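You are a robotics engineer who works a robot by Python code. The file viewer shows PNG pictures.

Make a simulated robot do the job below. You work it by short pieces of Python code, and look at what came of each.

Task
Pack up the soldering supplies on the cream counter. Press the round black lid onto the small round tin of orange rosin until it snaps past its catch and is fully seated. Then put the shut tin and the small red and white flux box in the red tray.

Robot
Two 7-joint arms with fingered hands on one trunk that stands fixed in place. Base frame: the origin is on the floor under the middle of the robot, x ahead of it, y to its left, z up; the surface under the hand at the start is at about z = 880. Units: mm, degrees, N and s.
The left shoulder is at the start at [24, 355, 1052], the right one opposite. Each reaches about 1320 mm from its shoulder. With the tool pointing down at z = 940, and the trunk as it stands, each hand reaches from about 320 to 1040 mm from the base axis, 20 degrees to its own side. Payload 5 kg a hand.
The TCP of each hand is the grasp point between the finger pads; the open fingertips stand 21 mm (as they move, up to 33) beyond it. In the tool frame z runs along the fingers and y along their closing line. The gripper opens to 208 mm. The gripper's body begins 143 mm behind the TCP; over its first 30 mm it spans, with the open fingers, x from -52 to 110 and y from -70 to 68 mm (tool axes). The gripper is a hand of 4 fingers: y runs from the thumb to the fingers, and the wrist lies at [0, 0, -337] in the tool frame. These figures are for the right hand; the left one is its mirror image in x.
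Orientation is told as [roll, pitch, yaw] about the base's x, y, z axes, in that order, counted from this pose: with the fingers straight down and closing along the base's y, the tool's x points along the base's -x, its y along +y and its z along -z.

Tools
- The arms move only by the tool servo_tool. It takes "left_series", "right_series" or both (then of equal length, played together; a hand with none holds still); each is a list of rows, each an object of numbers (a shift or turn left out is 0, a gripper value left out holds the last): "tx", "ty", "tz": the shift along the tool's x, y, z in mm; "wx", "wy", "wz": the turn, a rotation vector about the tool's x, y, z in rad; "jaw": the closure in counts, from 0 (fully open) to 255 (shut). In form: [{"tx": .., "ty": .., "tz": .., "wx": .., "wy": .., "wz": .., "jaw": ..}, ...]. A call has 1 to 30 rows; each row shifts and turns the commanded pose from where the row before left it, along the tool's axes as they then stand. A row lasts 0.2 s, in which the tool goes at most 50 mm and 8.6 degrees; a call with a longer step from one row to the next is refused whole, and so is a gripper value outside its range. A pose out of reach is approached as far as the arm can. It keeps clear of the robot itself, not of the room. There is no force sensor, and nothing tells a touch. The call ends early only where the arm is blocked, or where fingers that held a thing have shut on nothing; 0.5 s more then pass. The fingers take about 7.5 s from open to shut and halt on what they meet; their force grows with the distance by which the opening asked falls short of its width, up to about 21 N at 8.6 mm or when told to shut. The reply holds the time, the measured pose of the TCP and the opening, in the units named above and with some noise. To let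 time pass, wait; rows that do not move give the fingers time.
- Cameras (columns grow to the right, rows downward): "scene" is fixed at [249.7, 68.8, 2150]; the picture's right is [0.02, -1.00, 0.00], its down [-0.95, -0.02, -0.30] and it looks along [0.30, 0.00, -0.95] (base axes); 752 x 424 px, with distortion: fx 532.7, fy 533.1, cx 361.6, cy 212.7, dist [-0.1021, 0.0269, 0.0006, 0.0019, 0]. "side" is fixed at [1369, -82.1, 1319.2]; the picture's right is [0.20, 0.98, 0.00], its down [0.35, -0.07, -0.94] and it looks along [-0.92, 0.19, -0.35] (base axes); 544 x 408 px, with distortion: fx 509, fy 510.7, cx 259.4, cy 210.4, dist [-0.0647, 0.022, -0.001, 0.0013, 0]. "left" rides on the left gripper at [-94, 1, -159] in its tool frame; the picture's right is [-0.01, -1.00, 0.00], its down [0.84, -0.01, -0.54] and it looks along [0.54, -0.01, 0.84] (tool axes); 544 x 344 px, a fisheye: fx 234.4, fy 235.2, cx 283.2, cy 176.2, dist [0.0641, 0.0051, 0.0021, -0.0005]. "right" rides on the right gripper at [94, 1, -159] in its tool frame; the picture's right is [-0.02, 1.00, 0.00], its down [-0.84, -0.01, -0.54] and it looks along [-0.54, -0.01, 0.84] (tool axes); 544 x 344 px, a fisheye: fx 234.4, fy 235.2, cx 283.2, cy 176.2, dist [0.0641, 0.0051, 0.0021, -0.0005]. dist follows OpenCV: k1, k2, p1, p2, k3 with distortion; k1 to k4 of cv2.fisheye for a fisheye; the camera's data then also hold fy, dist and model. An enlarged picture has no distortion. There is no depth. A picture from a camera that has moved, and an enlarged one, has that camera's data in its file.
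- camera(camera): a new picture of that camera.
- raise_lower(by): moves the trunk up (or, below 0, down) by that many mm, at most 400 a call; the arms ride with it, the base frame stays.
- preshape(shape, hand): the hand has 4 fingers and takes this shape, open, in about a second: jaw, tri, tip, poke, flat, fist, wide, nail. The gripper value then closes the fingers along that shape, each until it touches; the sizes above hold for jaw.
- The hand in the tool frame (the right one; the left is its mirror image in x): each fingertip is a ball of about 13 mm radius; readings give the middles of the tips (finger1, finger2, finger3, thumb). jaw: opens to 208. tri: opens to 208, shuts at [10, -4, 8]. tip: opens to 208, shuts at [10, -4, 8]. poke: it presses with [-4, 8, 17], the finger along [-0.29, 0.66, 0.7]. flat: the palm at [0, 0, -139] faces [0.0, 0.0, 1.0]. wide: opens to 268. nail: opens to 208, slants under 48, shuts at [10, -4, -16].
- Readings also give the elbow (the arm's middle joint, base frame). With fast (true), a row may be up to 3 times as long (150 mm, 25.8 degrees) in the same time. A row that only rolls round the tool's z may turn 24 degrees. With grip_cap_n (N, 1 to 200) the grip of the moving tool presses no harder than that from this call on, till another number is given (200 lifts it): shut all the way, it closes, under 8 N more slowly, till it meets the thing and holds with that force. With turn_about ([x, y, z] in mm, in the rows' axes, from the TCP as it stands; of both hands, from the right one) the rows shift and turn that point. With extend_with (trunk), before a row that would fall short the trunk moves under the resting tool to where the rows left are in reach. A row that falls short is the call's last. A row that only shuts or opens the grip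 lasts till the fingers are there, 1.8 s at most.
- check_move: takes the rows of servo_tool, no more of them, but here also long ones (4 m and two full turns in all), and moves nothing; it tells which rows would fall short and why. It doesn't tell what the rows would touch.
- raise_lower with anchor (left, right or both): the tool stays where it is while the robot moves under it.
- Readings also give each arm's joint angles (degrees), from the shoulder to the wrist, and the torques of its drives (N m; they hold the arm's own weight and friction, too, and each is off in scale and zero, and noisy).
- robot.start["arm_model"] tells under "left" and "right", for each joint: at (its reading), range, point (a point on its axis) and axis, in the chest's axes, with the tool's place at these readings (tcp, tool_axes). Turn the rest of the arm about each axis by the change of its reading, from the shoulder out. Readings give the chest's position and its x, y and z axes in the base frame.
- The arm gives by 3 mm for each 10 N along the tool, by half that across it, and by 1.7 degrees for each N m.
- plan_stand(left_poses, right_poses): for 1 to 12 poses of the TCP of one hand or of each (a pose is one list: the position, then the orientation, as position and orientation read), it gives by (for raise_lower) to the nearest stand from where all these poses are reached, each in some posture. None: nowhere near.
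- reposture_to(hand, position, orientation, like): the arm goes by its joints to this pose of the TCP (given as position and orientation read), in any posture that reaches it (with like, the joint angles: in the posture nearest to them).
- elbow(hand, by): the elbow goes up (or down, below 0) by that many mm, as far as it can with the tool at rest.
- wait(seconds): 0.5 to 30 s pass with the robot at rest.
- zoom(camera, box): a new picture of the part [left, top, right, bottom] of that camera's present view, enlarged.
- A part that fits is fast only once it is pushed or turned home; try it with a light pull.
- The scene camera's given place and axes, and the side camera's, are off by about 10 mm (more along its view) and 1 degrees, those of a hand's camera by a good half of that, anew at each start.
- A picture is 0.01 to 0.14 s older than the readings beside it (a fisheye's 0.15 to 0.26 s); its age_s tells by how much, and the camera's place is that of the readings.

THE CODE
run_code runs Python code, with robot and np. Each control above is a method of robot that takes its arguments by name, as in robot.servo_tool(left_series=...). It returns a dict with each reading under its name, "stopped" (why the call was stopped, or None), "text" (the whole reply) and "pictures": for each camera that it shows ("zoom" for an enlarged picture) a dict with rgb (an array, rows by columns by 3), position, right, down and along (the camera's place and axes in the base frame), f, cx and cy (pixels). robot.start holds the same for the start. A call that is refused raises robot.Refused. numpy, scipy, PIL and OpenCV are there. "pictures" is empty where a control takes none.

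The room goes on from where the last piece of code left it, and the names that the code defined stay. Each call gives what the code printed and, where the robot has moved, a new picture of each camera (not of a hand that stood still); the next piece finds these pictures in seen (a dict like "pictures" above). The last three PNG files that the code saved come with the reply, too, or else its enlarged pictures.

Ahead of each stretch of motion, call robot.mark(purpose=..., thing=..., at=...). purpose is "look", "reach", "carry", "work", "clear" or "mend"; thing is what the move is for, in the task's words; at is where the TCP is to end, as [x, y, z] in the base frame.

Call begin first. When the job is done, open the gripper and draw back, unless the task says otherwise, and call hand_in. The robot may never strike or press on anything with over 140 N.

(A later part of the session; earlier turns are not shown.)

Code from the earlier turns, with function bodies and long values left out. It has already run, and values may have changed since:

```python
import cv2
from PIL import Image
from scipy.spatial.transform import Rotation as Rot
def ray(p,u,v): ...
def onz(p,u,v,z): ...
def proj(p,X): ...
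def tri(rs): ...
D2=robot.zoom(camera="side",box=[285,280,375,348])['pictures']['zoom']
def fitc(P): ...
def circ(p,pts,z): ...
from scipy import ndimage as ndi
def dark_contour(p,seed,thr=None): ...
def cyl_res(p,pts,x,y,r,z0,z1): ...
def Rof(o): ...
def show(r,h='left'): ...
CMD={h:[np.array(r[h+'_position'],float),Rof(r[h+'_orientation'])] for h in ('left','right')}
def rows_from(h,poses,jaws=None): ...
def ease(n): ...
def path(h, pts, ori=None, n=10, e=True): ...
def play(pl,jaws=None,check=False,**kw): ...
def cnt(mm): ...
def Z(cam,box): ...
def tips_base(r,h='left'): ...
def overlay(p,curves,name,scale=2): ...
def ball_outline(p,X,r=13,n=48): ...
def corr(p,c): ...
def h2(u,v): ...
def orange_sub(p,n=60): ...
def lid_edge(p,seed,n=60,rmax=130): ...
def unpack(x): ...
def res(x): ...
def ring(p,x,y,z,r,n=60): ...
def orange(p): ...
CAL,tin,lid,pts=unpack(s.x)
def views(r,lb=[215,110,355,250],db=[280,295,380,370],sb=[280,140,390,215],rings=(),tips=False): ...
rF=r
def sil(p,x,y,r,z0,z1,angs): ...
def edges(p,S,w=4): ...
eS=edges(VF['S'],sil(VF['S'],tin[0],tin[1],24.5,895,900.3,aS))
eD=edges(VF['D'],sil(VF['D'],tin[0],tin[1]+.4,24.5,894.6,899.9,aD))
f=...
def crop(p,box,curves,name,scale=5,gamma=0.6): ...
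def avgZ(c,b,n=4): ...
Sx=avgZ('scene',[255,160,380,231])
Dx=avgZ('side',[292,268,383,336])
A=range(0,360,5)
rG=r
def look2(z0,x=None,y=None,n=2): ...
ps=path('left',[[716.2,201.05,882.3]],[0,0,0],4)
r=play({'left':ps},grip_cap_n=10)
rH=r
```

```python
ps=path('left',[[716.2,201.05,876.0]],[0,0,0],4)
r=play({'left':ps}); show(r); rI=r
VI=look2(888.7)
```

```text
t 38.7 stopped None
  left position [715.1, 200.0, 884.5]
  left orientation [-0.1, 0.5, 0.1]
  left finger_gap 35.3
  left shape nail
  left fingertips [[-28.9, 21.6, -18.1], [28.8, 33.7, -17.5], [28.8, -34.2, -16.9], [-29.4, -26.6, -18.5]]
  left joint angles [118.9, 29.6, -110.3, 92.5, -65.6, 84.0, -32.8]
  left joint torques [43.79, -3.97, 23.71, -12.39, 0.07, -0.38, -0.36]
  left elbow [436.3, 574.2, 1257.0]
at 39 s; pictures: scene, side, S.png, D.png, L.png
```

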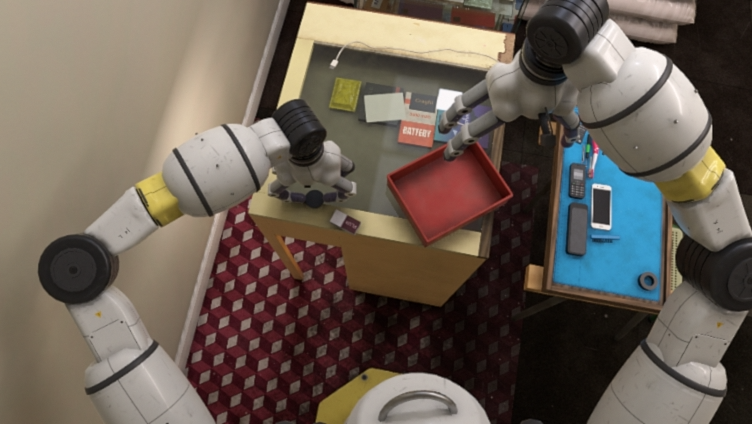

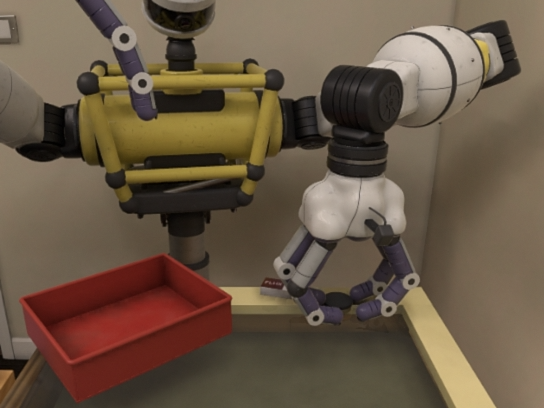

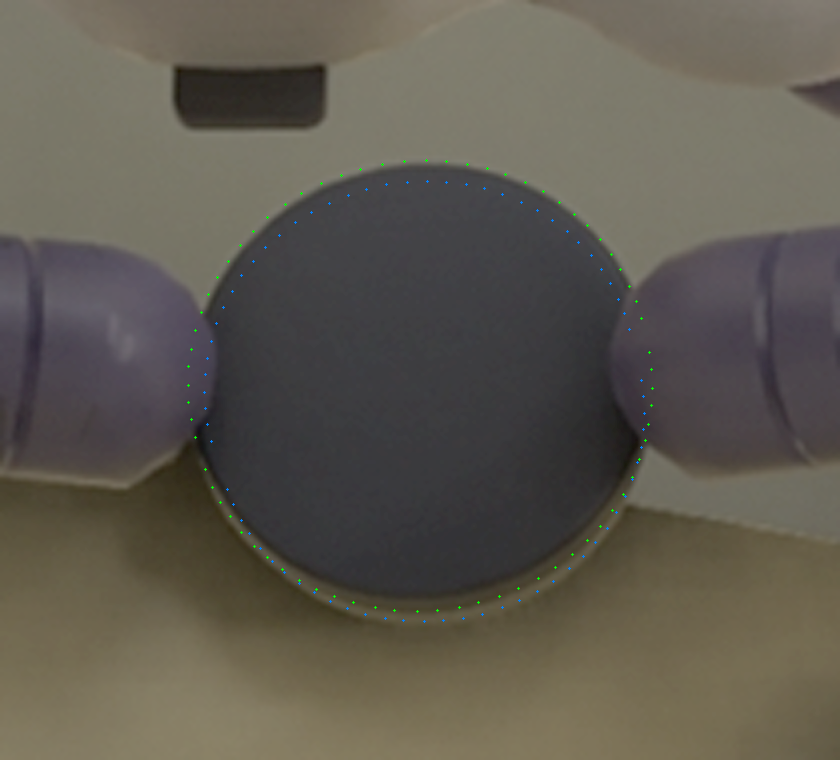

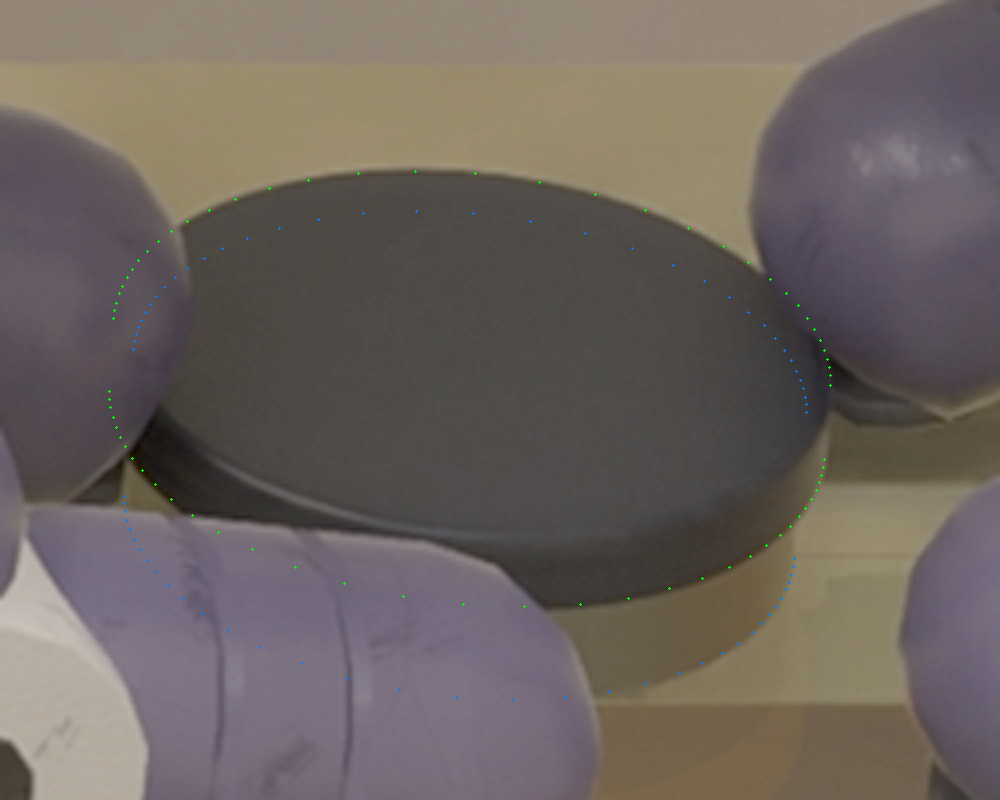

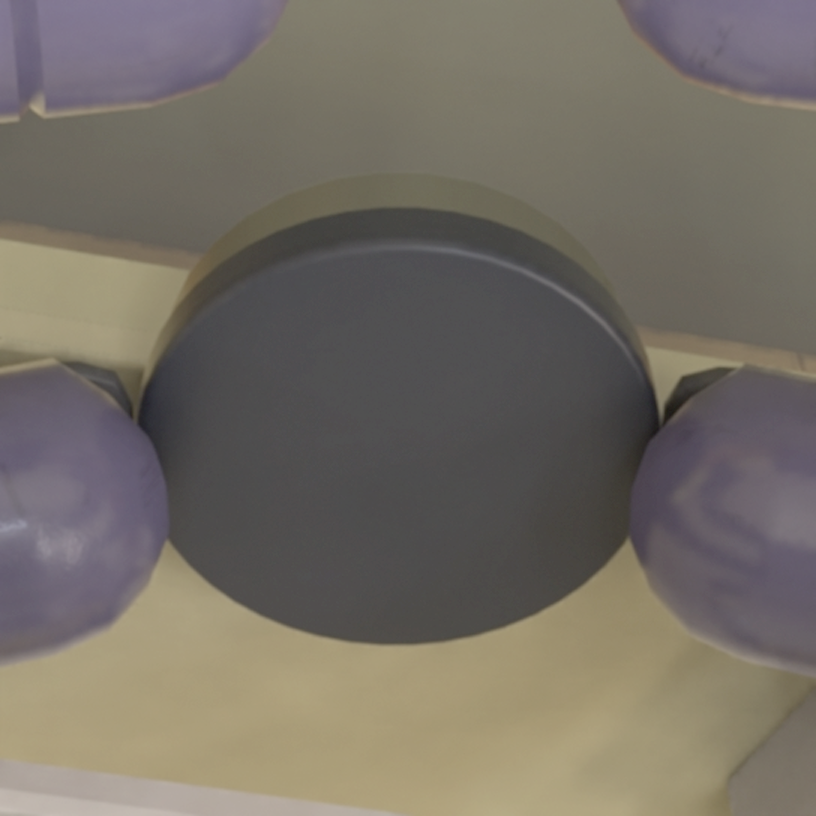

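```python
AM=robot.start['arm_model']
def jac(r,h='left'):
    m=AM[h]; P=np.array(m['point'],float); Ax=np.array(m['axis'],float); t=np.array(m['tcp'],float)
    dq=np.radians(np.array(r[h+'_joint angles'])-m['at'])
    for i in range(7):
        Q=Rot.from_rotvec(Ax[i]*dq[i]); o=P[i].copy()
        if i<6: P[i+1:]=Q.apply(P[i+1:]-o)+o; Ax[i+1:]=Q.apply(Ax[i+1:])
        t=Q.apply(t-o)+o
    return P,Ax,t
def force(r,r0,h='left',off=(-29,0,0)):
    P,Ax,t=jac(r,h); J=np.cross(Ax,(t+off-P)/1000)
    d=np.array(r[h+'_joint torques'])-r0[h+'_joint torques']
    return -np.linalg.lstsq(J,d,rcond=None)[0]
for q in (rG,rH,rI): print(force(q,rF),q['chest position'],q['chest axes'][0])
ps=path('left',[[716.2,201.05,870.0]],[0,0,0],5)
r=play({'left':ps},{'left':[cnt(24)]*5},grip_cap_n=21); show(r); rJ=r
print(force(r,rF))
VJ=look2(888.7)
```

```text
[0.21 0.15 3.79] [4.4, 1.0, 1051.5] [0.9999, 0.0, -0.0169]
[1.65 0.43 9.01] [4.2, 0.9, 1051.5] [0.9999, 0.0, -0.0167]
[ 0.65  0.96 17.32] [3.1, -0.1, 1052.1] [0.9999, 0.0001, -0.0163]
t 44.8 stopped None
  left position [714.6, 199.6, 882.2]
  left orientation [-0.2, 1.0, 0.0]
  left finger_gap 31.7
  left shape nail
  left fingertips [[-28.5, 14.2, -22.0], [28.8, 33.7, -17.5], [28.8, -34.2, -16.9], [-29.3, -22.9, -20.1]]
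  left joint angles [118.6, 29.5, -110.2, 92.1, -65.4, 84.2, -33.0]
  left joint torques [37.23, -3.02, 18.53, -9.63, -0.2, -0.58, -0.36]
  left elbow [436.0, 577.4, 1254.8]
[ 2.04 -1.28 26.95]
at 46 s; pictures: scene, left, side, S.png, D.png, L.png
```

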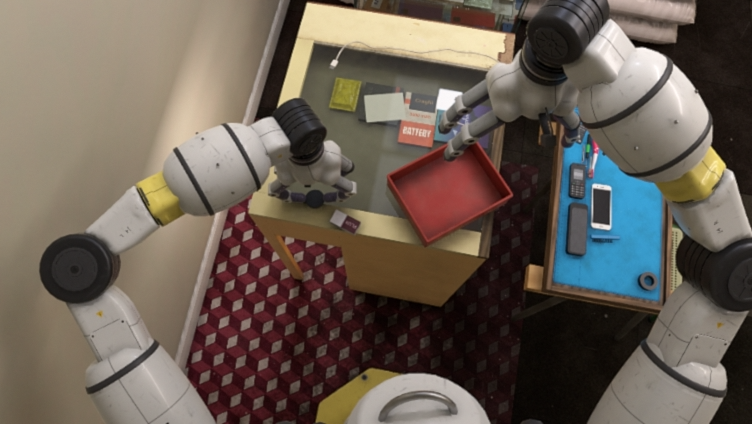

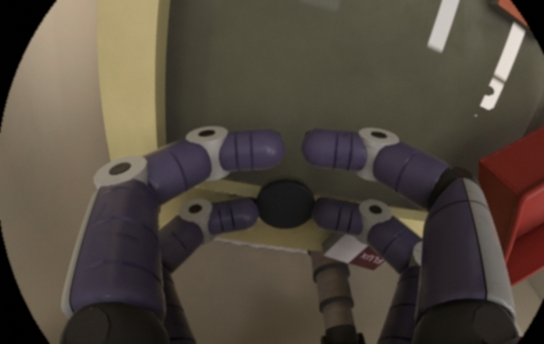

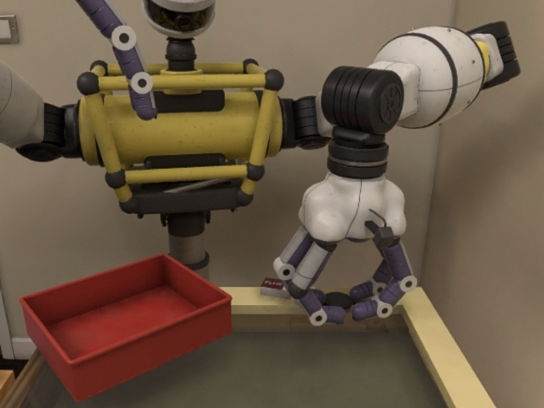

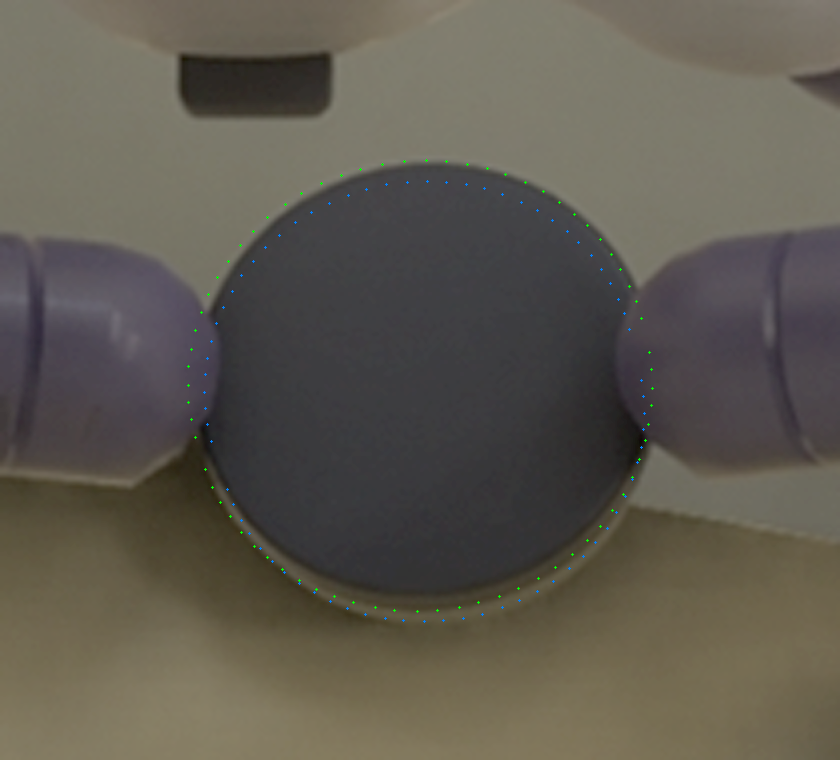

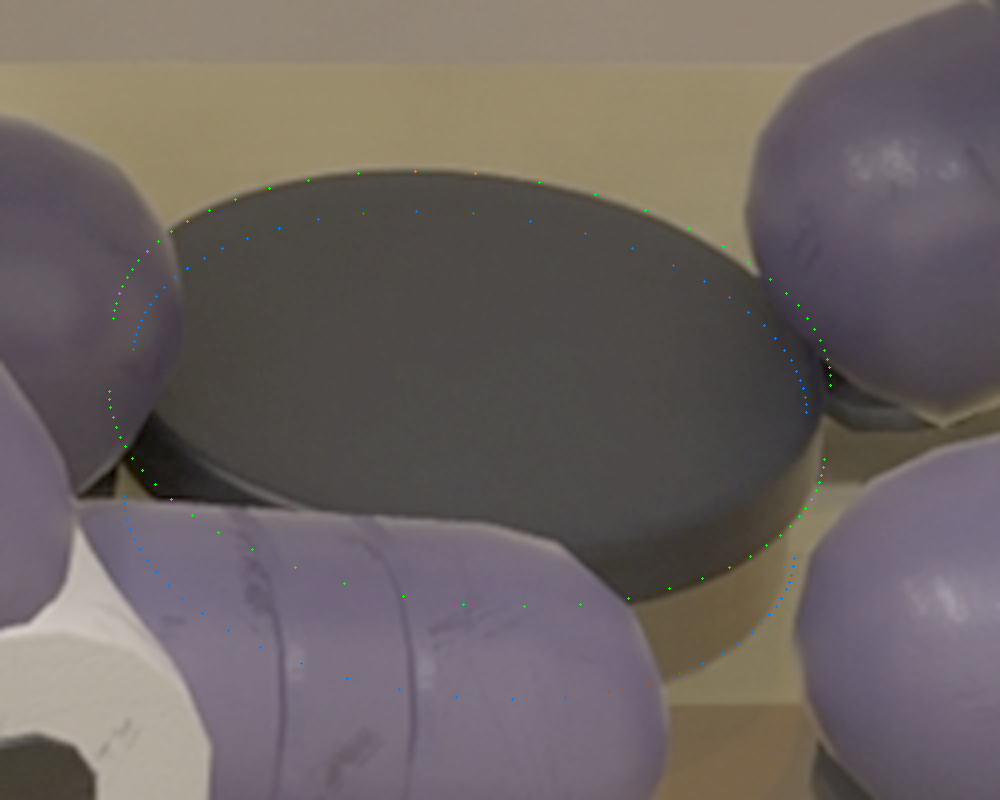

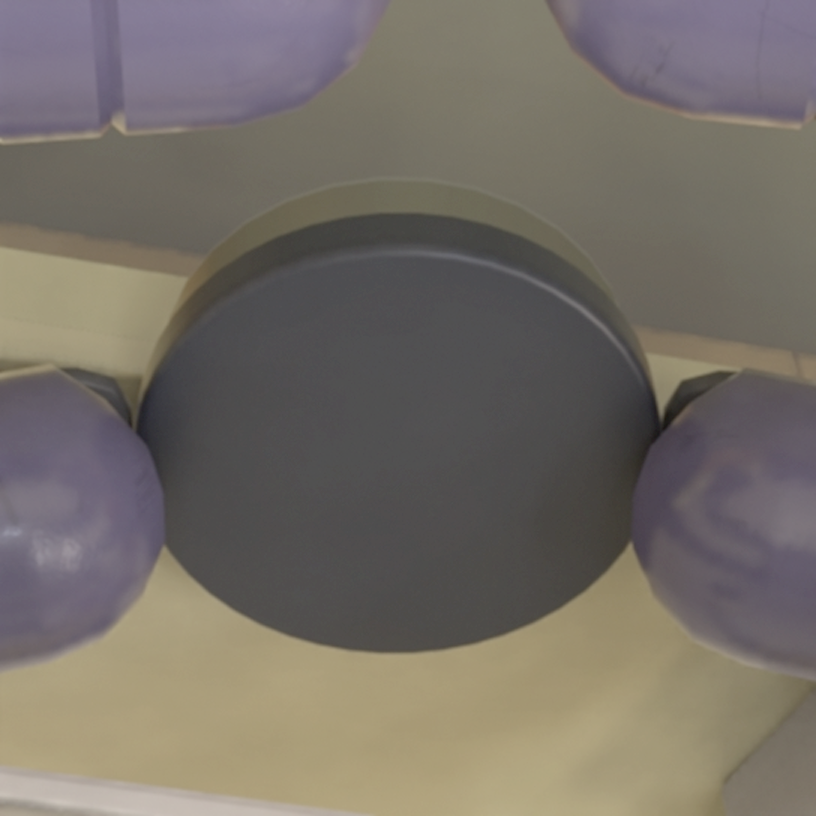

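```python
robot.mark(purpose="work",thing="round black lid",at=[715,200,881])
ps=path('left',[[716.4,201.3,860.0]],[0,0,0],5)
r=play({'left':ps}); show(r); rK=r
print(force(r,rF))
VK=look2(888.7)
```

```text
t 48.3 stopped None
  left position [714.4, 199.1, 875.5]
  left orientation [-0.3, 0.2, -0.2]
  left finger_gap 39.6
  left shape nail
  left fingertips [[-29.3, 25.4, -18.1], [28.9, 34.8, -17.8], [29.8, -35.0, -17.8], [-29.1, -29.4, -17.7]]
  left joint angles [118.7, 29.7, -111.0, 93.0, -65.8, 82.8, -32.8]
  left joint torques [34.67, -3.46, 15.27, -8.81, -0.42, -0.29, -0.27]
  left elbow [438.4, 579.0, 1256.2]
[ 2.09 -2.26 31.58]
at 48 s; pictures: scene, left, side, S.png, D.png, L.png
```

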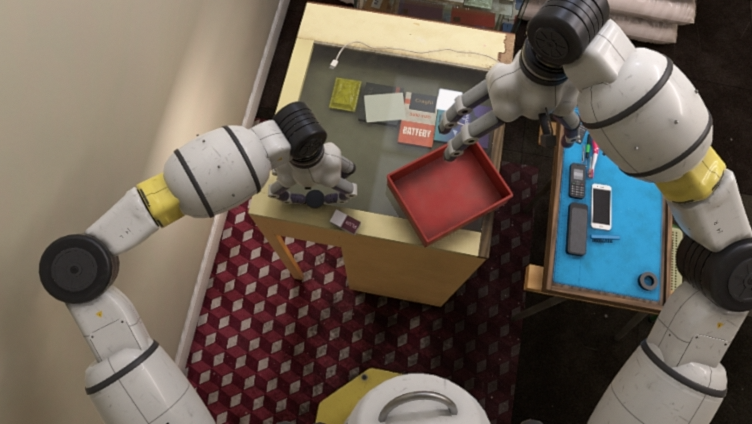

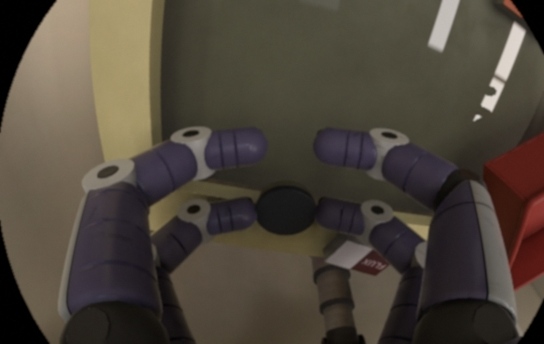

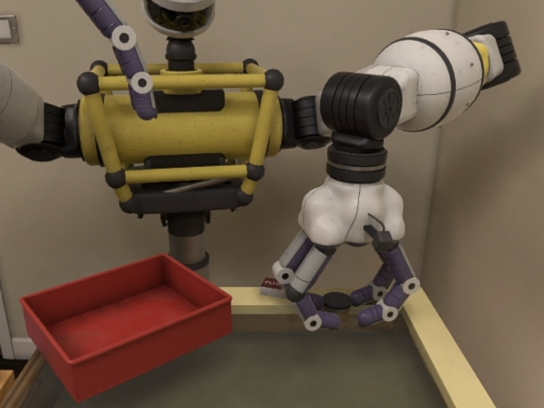

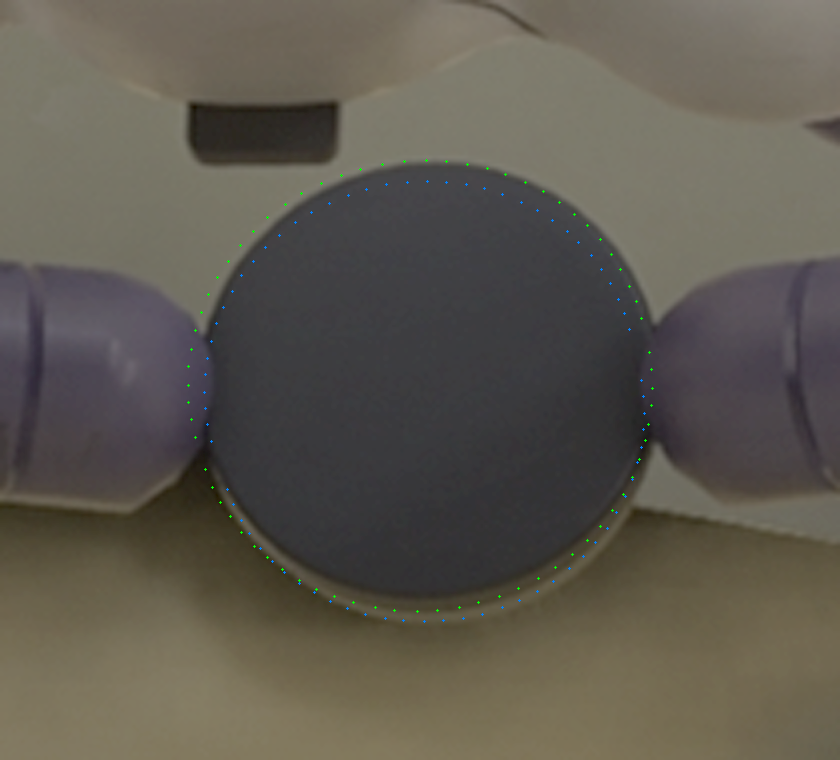

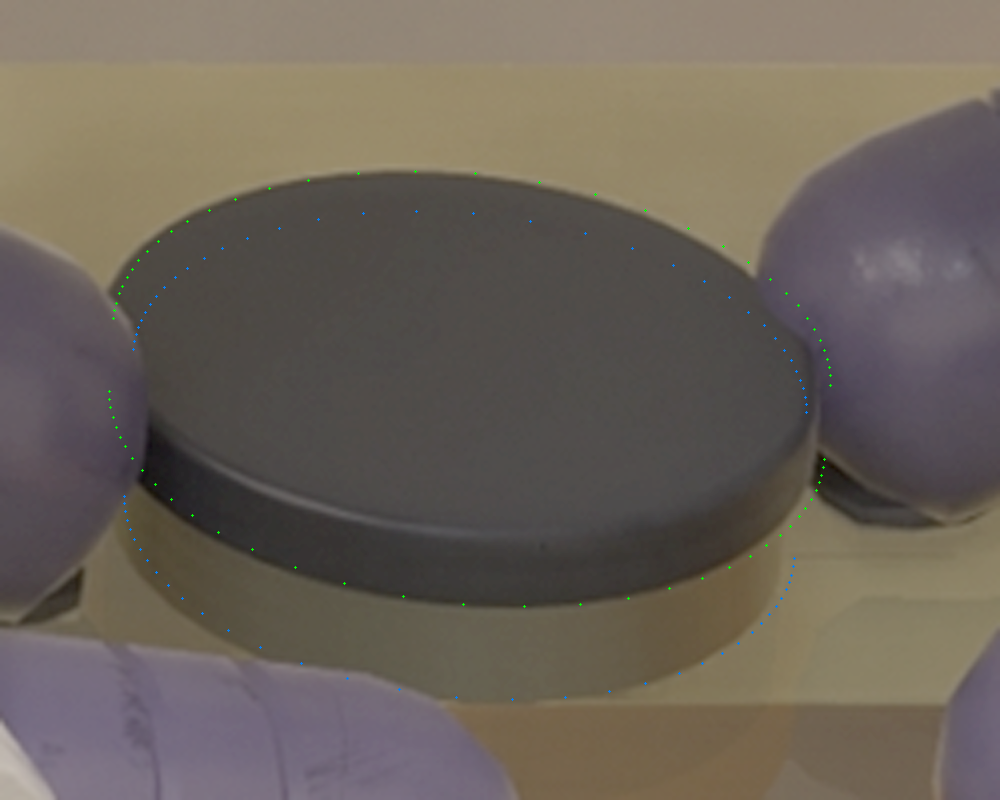

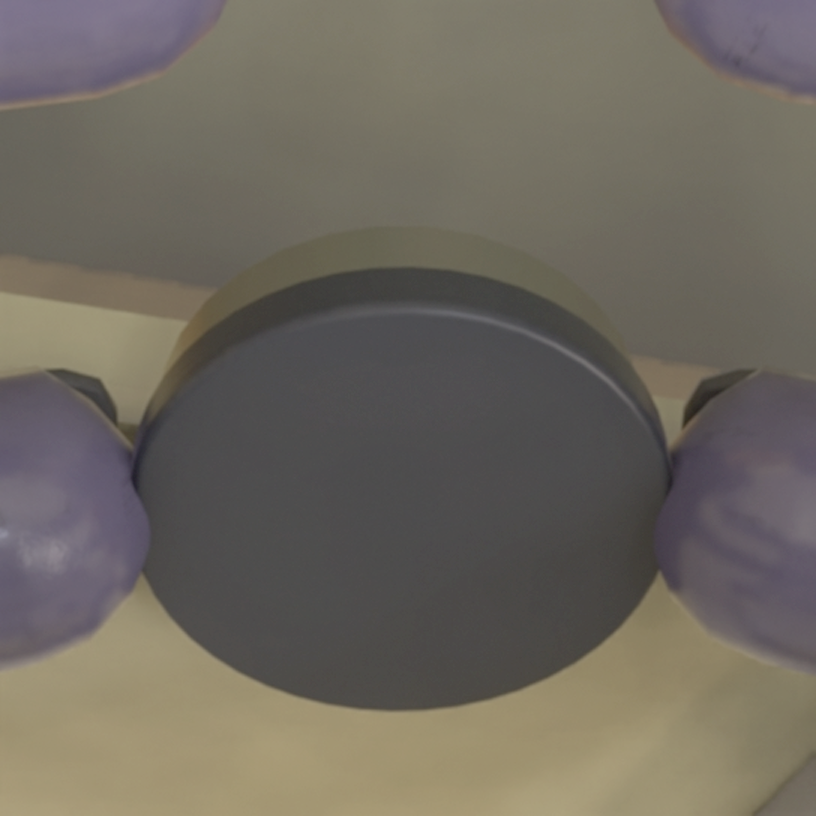

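```python
robot.mark(purpose="work",thing="round black lid",at=[715,200,879])
ps=path('left',[[715.8,200.6,879.5]],[0,0,0],4)
r=play({'left':ps}); show(r); rL=r
print(force(r,rF))
Dx=avgZ('side',[292,268,383,336],4)
def column(p,x,y,rad,z0,z1):
    d=(p['position'][:2]-[x,y]); d/=np.linalg.norm(d); t=np.array([-d[1],d[0]])
    zs=np.arange(z0,z1,0.05); im=p['rgb'].astype(float).sum(2); v=0
    for a in np.radians(np.linspace(-8,8,9)):
        dd=d*np.cos(a)+t*np.sin(a)
        U=proj(p,np.c_[np.full(len(zs),x+rad*dd[0]),np.full(len(zs),y+rad*dd[1]),zs])
        v=v+np.stack([ndi.map_coordinates(p['rgb'][...,k].astype(float),[U[:,1],U[:,0]],order=3) for k in range(3)],1)/9
    g=np.linalg.norm(np.gradient(v,axis=0),axis=1)
    from scipy.signal import find_peaks
    pk,_=find_peaks(g,height=0.25); return [(round(zs[i],2),round(g[i],2)) for i in pk]
q=corr(D2,CAL['side'])
print('tin near',column(q,tin[0],tin[1],23.1,877,895)); print('tin far',column(q,tin[0],tin[1],-23.1,888,895))
print('lid near',column(q,lid[0],lid[1],24.5,877,890)); print('lid far',column(q,lid[0],lid[1],-24.5,883,890))
print('now tin near',column(Dx,686.8,199.6,23.1,877,884)); print('now lid near',column(Dx,686.8,199.6,24.5,885,897)); print('now lid far',column(Dx,686.8,199.6,-24.5,890,897))
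crop(Dx,(155,100,405,300),[],'D.png',4)
```

```text
t 49.8 stopped stopped in row 4 (left hand): the held thing left the tool; the commanded pose is now the measured one
  left position [715.4, 200.4, 879.1]
  left orientation [0.0, 0.0, 0.1]
  left finger_gap 32.8
  left shape nail
  left fingertips [[-28.7, 16.0, -20.8], [28.6, 33.8, -16.2], [28.9, -35.8, -16.1], [-29.0, -23.0, -19.9]]
  left joint angles [119.1, 29.8, -110.8, 93.3, -66.1, 83.2, -32.2]
  left joint torques [54.49, 0.0, 30.88, -15.25, 0.1, 0.06, -0.38]
  left elbow [436.6, 579.1, 1258.5]
[ 1.28 -2.13  0.31]
tin near [(np.float64(879.8), np.float64(1.68)), (np.float64(880.4), np.float64(3.0)), (np.float64(880.85), np.float64(0.59)), (np.float64(881.65), np.float64(0.28)), (np.float64(890.85), np.float64(0.27)), (np.float64(891.45), np.float64(4.76)), (np.float64(892.4), np.float64(8.14))]
tin far [(np.float64(890.45), np.float64(8.33)), (np.float64(891.1), np.float64(15.29)), (np.float64(891.75), np.float64(2.09)), (np.float64(892.25), np.float64(0.38))]
lid near [(np.float64(880.35), np.float64(1.0)), (np.float64(880.9), np.float64(8.43)), (np.float64(881.4), np.float64(1.23)), (np.float64(884.35), np.float64(0.27)), (np.float64(885.0), np.float64(0.41)), (np.float64(885.7), np.float64(1.02)), (np.float64(886.4), np.float64(4.03)), (np.float64(886.95), np.float64(3.32)), (np.float64(887.5), np.float64(0.32))]
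lid far [(np.float64(885.1), np.float64(0.25)), (np.float64(885.6), np.float64(0.52)), (np.float64(886.15), np.float64(4.34)), (np.float64(886.7), np.float64(1.19)), (np.float64(887.6), np.float64(0.32))]
now tin near [(np.float64(882.1), np.float64(0.36)), (np.float64(883.2), np.float64(0.32))]
now lid near [(np.float64(885.1), np.float64(0.3)), (np.float64(890.8), np.float64(0.45)), (np.float64(891.4), np.float64(2.4)), (np.float64(892.0), np.float64(0.82)), (np.float64(892.5), np.float64(2.06)), (np.float64(893.5), np.float64(3.41)), (np.float64(894.85), np.float64(1.82)), (np.float64(895.45), np.float64(1.45)), (np.float64(896.0), np.float64(0.5))]
now lid far [(np.float64(893.85), np.float64(0.98)), (np.float64(894.5), np.float64(9.42)), (np.float64(895.1), np.float64(1.35))]
at 50 s; pictures: scene, left, side, D.png
```

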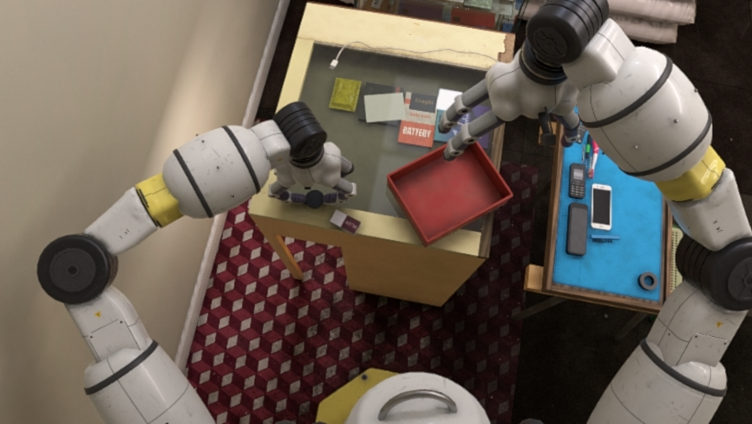

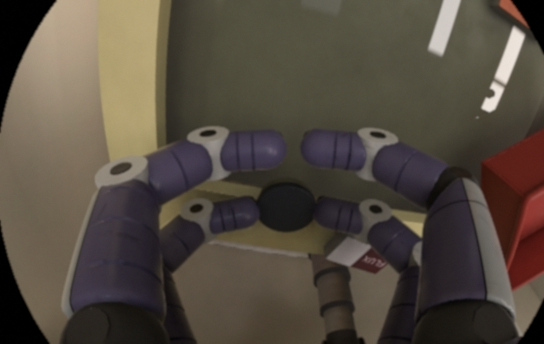

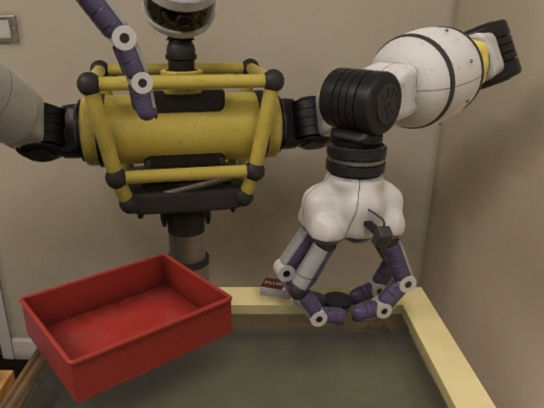

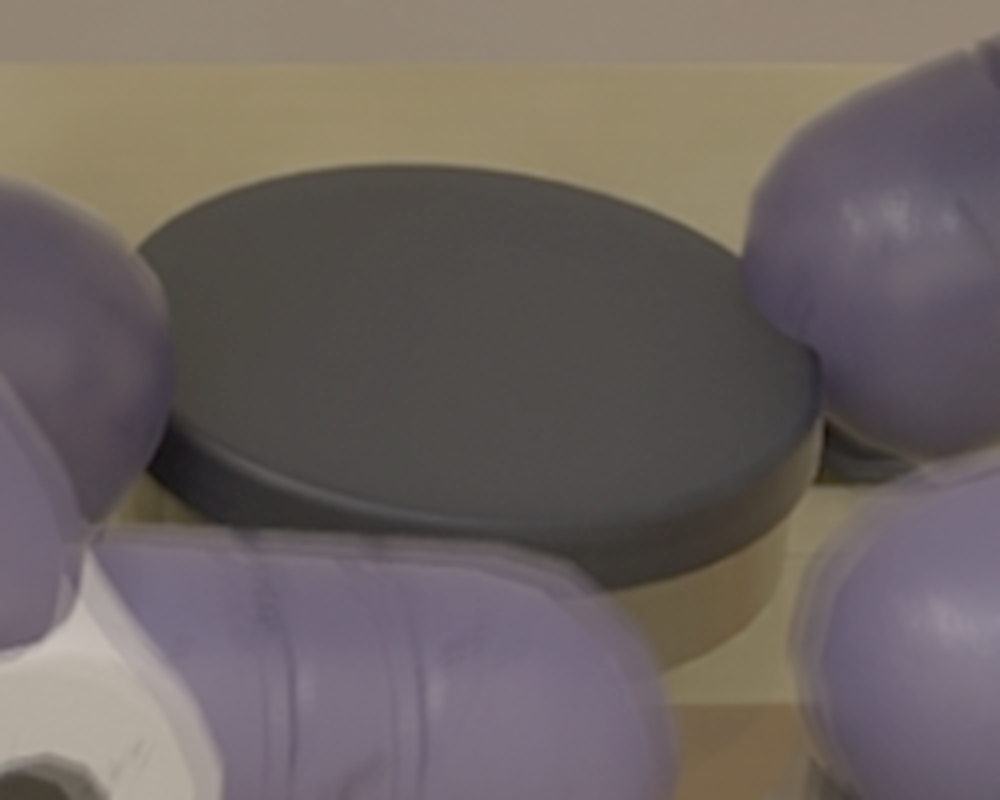

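```python
Dk=VK[1]
print('K tin near',column(Dk,686.8,199.5,23.1,877,884)); print('K lid near',column(Dk,686.8,199.5,24.5,885,897)); print('K lid far',column(Dk,686.8,199.5,-24.5,890,897))
robot.mark(purpose="work",thing="round black lid",at=[716,200,890])
p0=CMD['left']
ps=[(p0[0].copy(),p0[1].copy())]+path('left',[[716,200,896]],[0,0,0],4)
ps+=[ps[-1]]
r=play({'left':ps},{'left':[cnt(51)]+[None]*4+[cnt(18)]}); show(r); rM=r
VM=look2(888.7,686.8,199.5)
```

```text
K tin near [(np.float64(877.35), np.float64(0.3)), (np.float64(877.65), np.float64(0.34)), (np.float64(878.15), np.float64(0.32)), (np.float64(879.0), np.float64(0.42)), (np.float64(879.8), np.float64(0.7)), (np.float64(880.35), np.float64(1.69)), (np.float64(881.1), np.float64(1.36))]
K lid near [(np.float64(888.05), np.float64(0.75)), (np.float64(888.6), np.float64(5.39)), (np.float64(889.15), np.float64(0.7)), (np.float64(891.45), np.float64(0.27)), (np.float64(892.5), np.float64(0.31)), (np.float64(893.95), np.float64(2.55)), (np.float64(894.55), np.float64(2.15)), (np.float64(895.05), np.float64(0.69)), (np.float64(895.75), np.float64(0.32))]
K lid far [(np.float64(892.9), np.float64(0.43)), (np.float64(893.3), np.float64(1.1)), (np.float64(893.9), np.float64(10.5)), (np.float64(894.45), np.float64(1.48)), (np.float64(895.8), np.float64(0.26))]
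t 53.6 stopped None
  left position [716.8, 199.5, 895.5]
  left orientation [0.0, -0.1, 0.1]
  left finger_gap 17.3
  left shape nail
  left fingertips [[-29.1, 21.0, -16.5], [29.1, 20.8, -15.9], [29.0, -20.4, -16.1], [-28.9, -23.3, -14.7]]
  left joint angles [119.8, 29.6, -110.0, 92.6, -65.4, 84.5, -32.6]
  left joint torques [55.11, -1.23, 31.15, -15.77, 0.25, 0.17, -0.37]
  left elbow [434.1, 576.7, 1261.9]
at 54 s; pictures: scene, left, side, S.png, D.png, L.png
```

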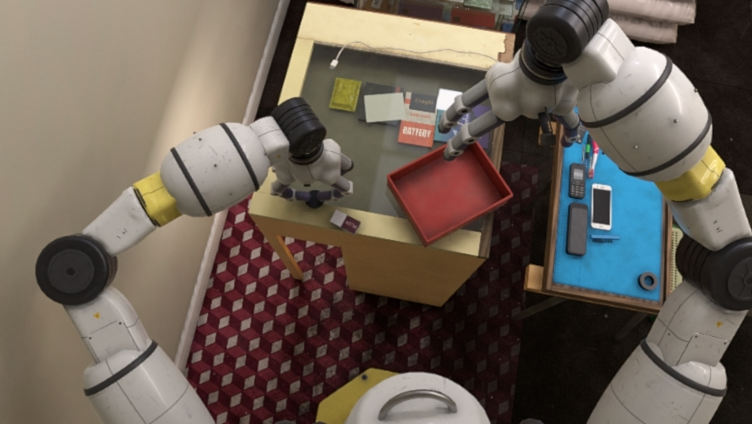

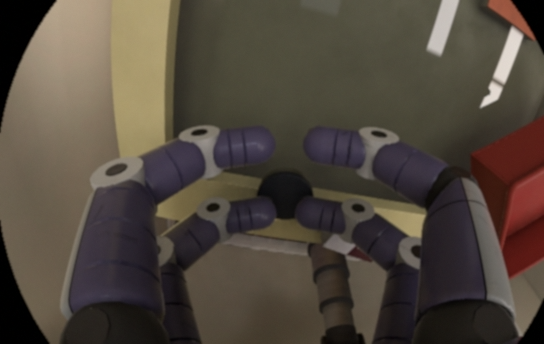

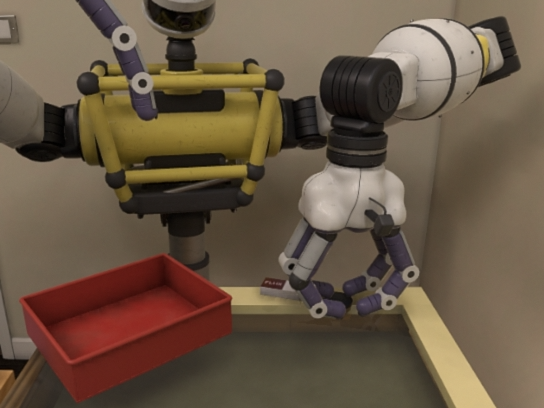

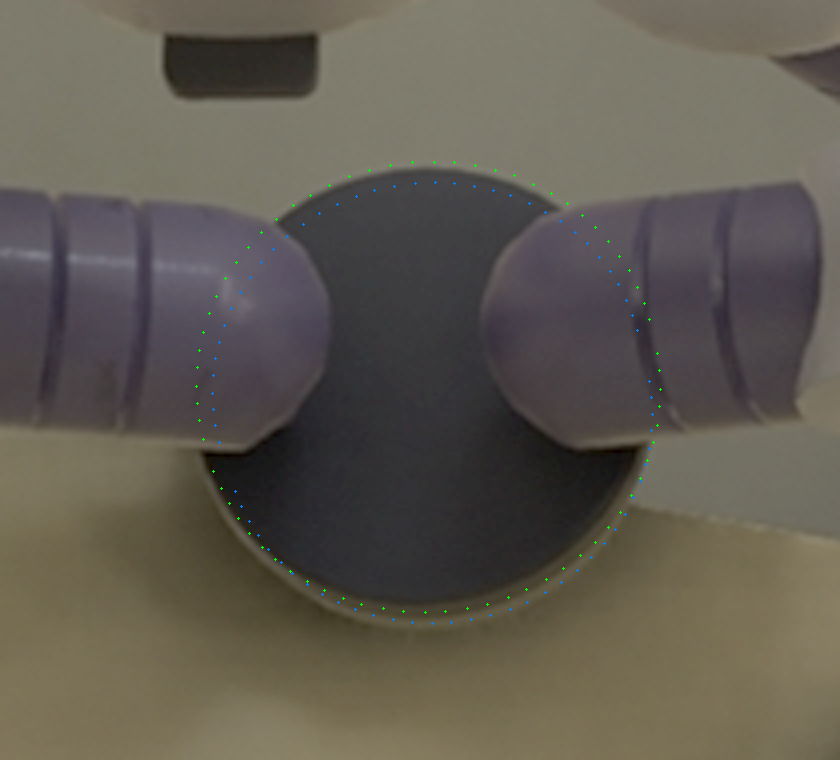

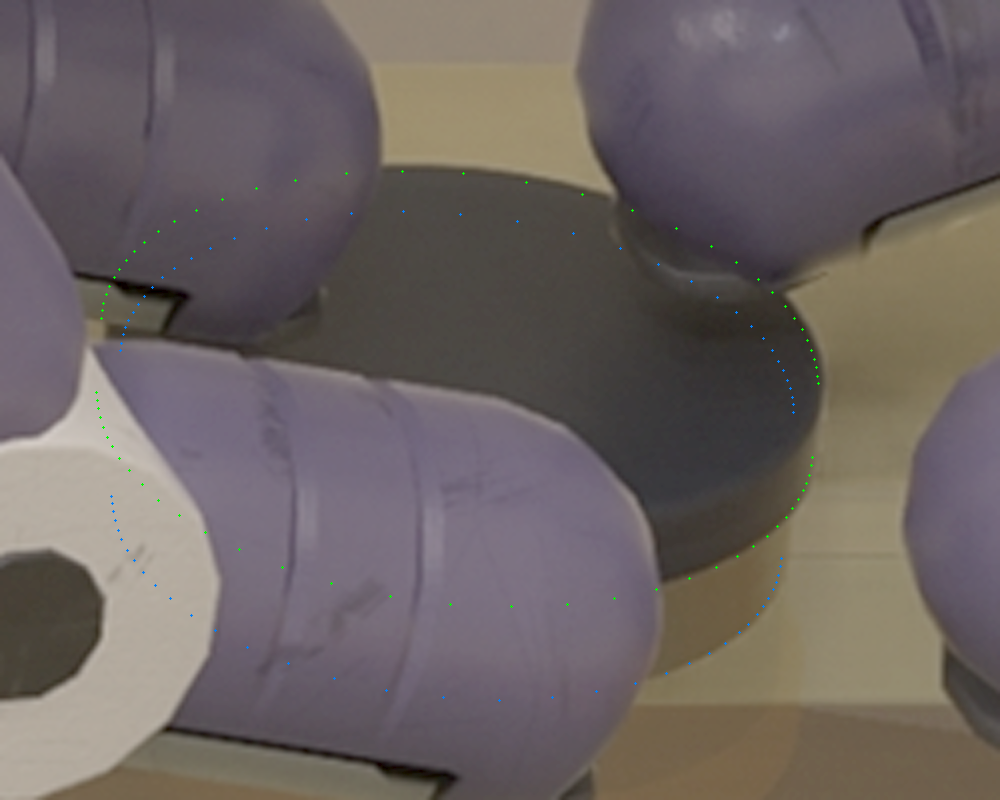

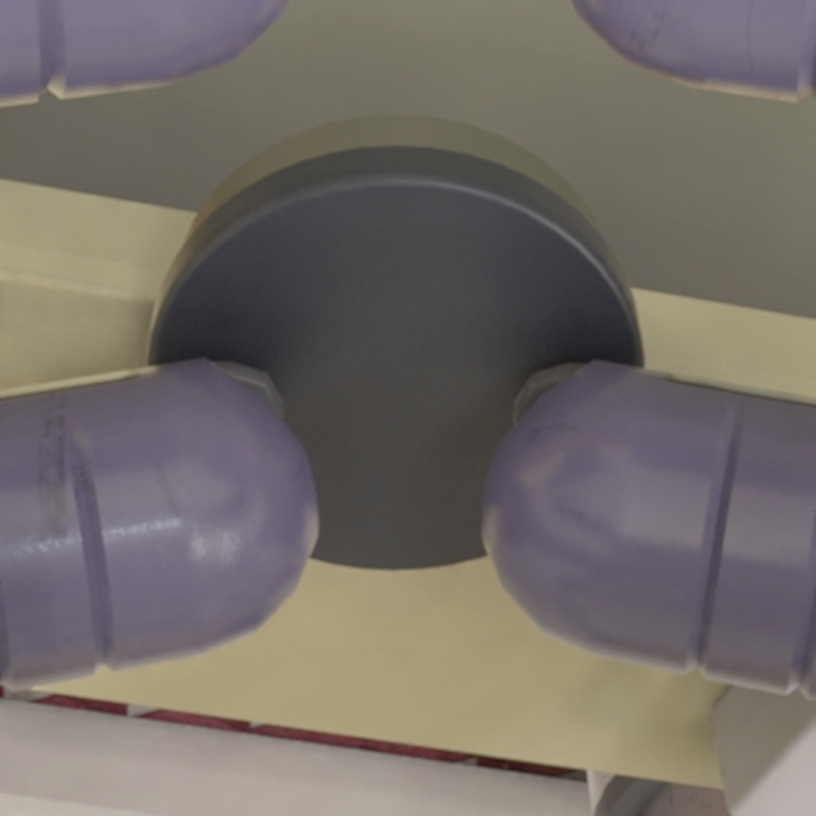

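```python
ps=path('left',[[715.6,200.4,880],[716.2,201.2,858.0]],[0.2,-1.2,0],8)
r=play({'left':ps}); show(r); rN=r
print(force(r,rM))
VN=look2(888.7,686.2,200.1)
```

```text
t 55.8 stopped None
  left position [714.7, 199.1, 886.9]
  left orientation [0.0, 1.1, -0.2]
  left finger_gap 19.5
  left shape nail
  left fingertips [[-29.5, 21.9, -15.5], [29.0, 21.9, -18.2], [29.2, -21.4, -17.7], [-29.0, -22.0, -14.9]]
  left joint angles [118.4, 29.3, -109.7, 91.6, -65.3, 85.0, -33.4]
  left joint torques [14.29, -8.94, 3.16, -0.58, 0.48, -1.59, -0.3]
  left elbow [438.8, 574.3, 1253.2]
[ 5.32  3.26 62.03]
at 56 s; pictures: scene, left, side, S.png, D.png, L.png
```

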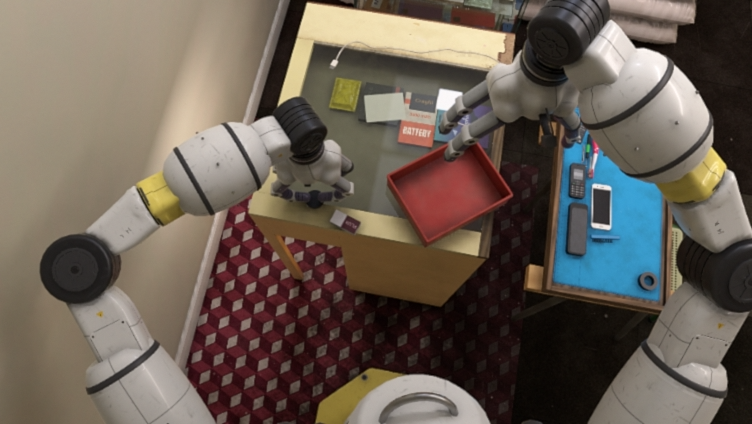

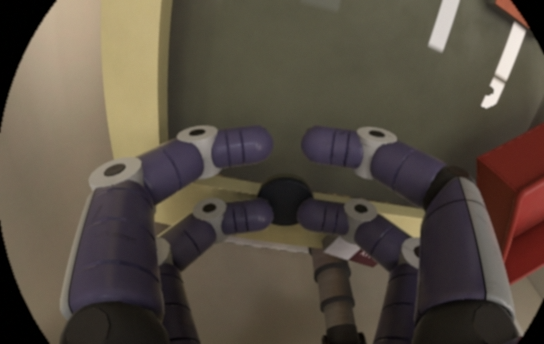

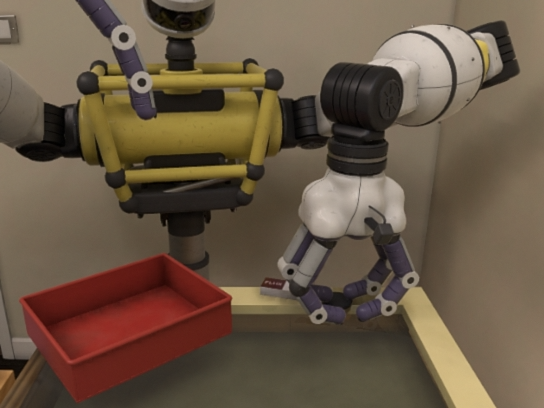

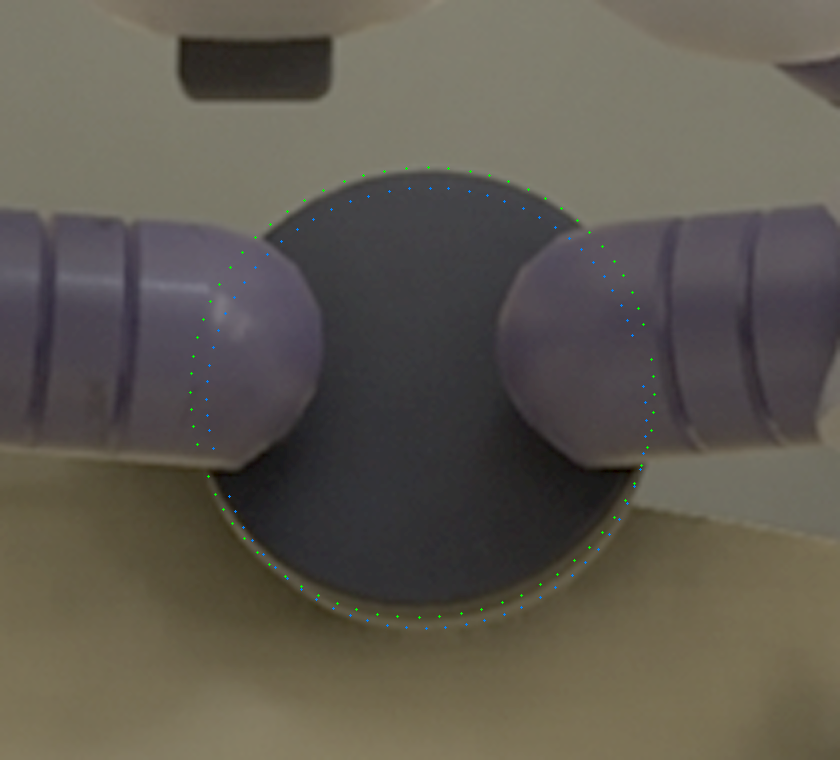

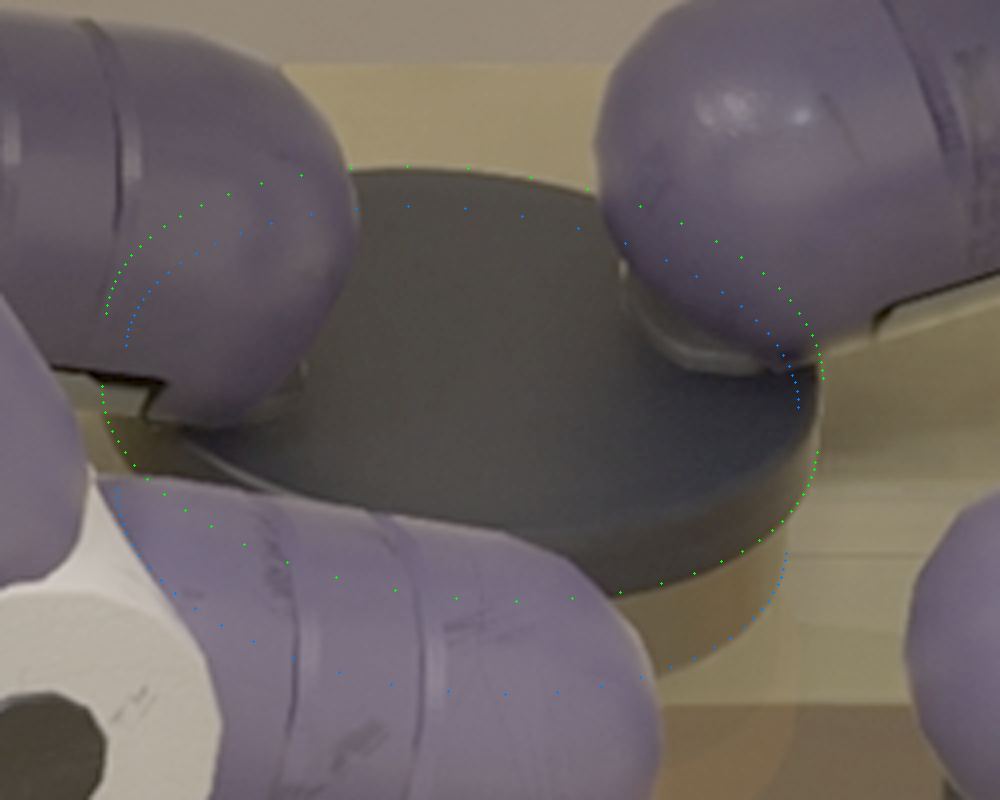

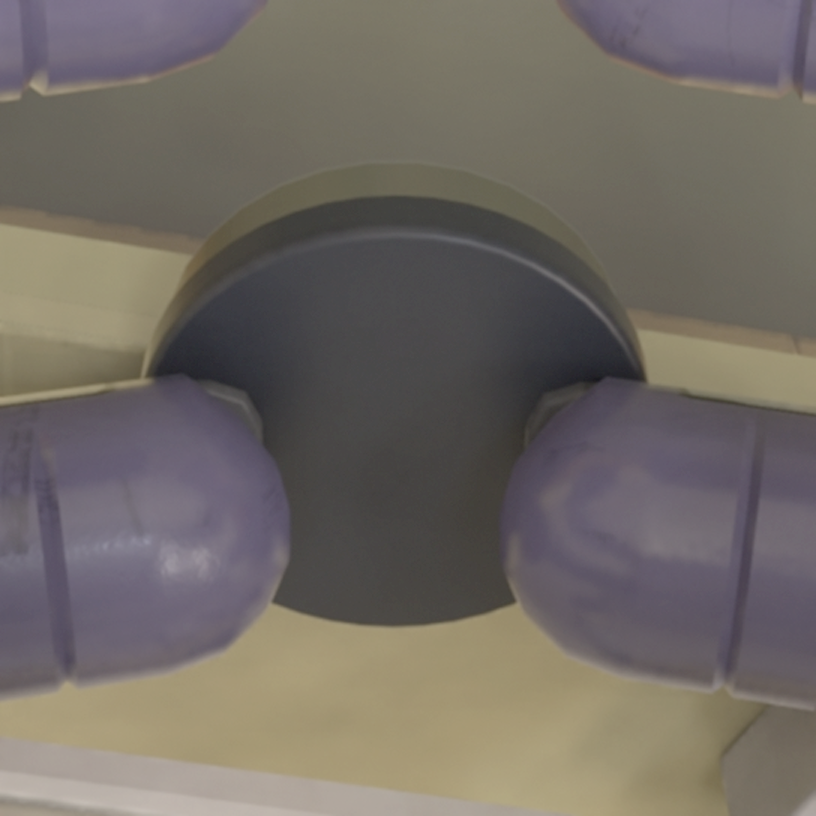

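```python
def chain(h,segs):
    keep=[CMD[h][0].copy(),CMD[h][1].copy()]; out=[]
    for pts_,ori,n in segs:
        out+=path(h,pts_,ori,n); CMD[h]=[out[-1][0],out[-1][1]]
    CMD[h]=keep; return out
robot.mark(purpose="reach",thing="shut tin of rosin",at=[715,200,882])
ps=chain('left',[([[715.2,200.4,896]],[0,0,0],5),([[715.2,200.4,896]],None,1),([[715.2,200.4,883.3]],None,4),([[715.2,200.4,881.5]],None,1),([[715.2,200.4,881.5]],None,1)])
r=play({'left':ps},{'left':[None]*5+[cnt(51)]+[None]*4+[cnt(38)]*2},grip_cap_n=10); show(r); print(force(r,rM))
robot.mark(purpose="carry",thing="shut tin of rosin",at=[680,-146,885])
r=play({'left':path('left',[[715.2,200.4,905]],[0,0,0],4)}); show(r); rO=r
Dx=avgZ('side',[280,255,390,338],1); Lx=avgZ('left',[215,130,355,270],1); Dt=avgZ('side',[10,235,250,408],1)
```

```text
t 58.9 stopped None
  left position [716.3, 199.5, 881.8]
  left orientation [0.0, -0.1, -0.1]
  left finger_gap 39.9
  left shape nail
  left fingertips [[-28.9, 28.1, -17.7], [29.0, 35.8, -15.8], [28.8, -32.8, -16.1], [-28.6, -28.4, -17.4]]
  left joint angles [119.0, 29.8, -110.2, 93.2, -66.3, 83.7, -32.3]
  left joint torques [54.91, -1.76, 30.5, -15.35, 0.18, 0.31, -0.54]
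  left elbow [437.2, 579.3, 1255.0]
[0.47 0.05 0.66]
t 60.2 stopped None
  left position [715.7, 199.9, 903.9]
  left orientation [0.0, -0.1, -0.1]
  left finger_gap 38.5
  left shape nail
  left fingertips [[-29.4, 31.5, -14.9], [29.4, 32.4, -15.8], [28.4, -33.1, -15.3], [-28.6, -32.2, -15.7]]
  left joint angles [120.3, 29.6, -109.9, 92.4, -65.0, 85.0, -32.9]
  left joint torques [54.3, -2.01, 31.81, -16.02, 0.3, 0.24, -0.49]
  left elbow [430.7, 577.1, 1264.4]
at 60 s; pictures: scene, left, side, 117_zoom.png, 118_zoom.png, 119_zoom.png
```

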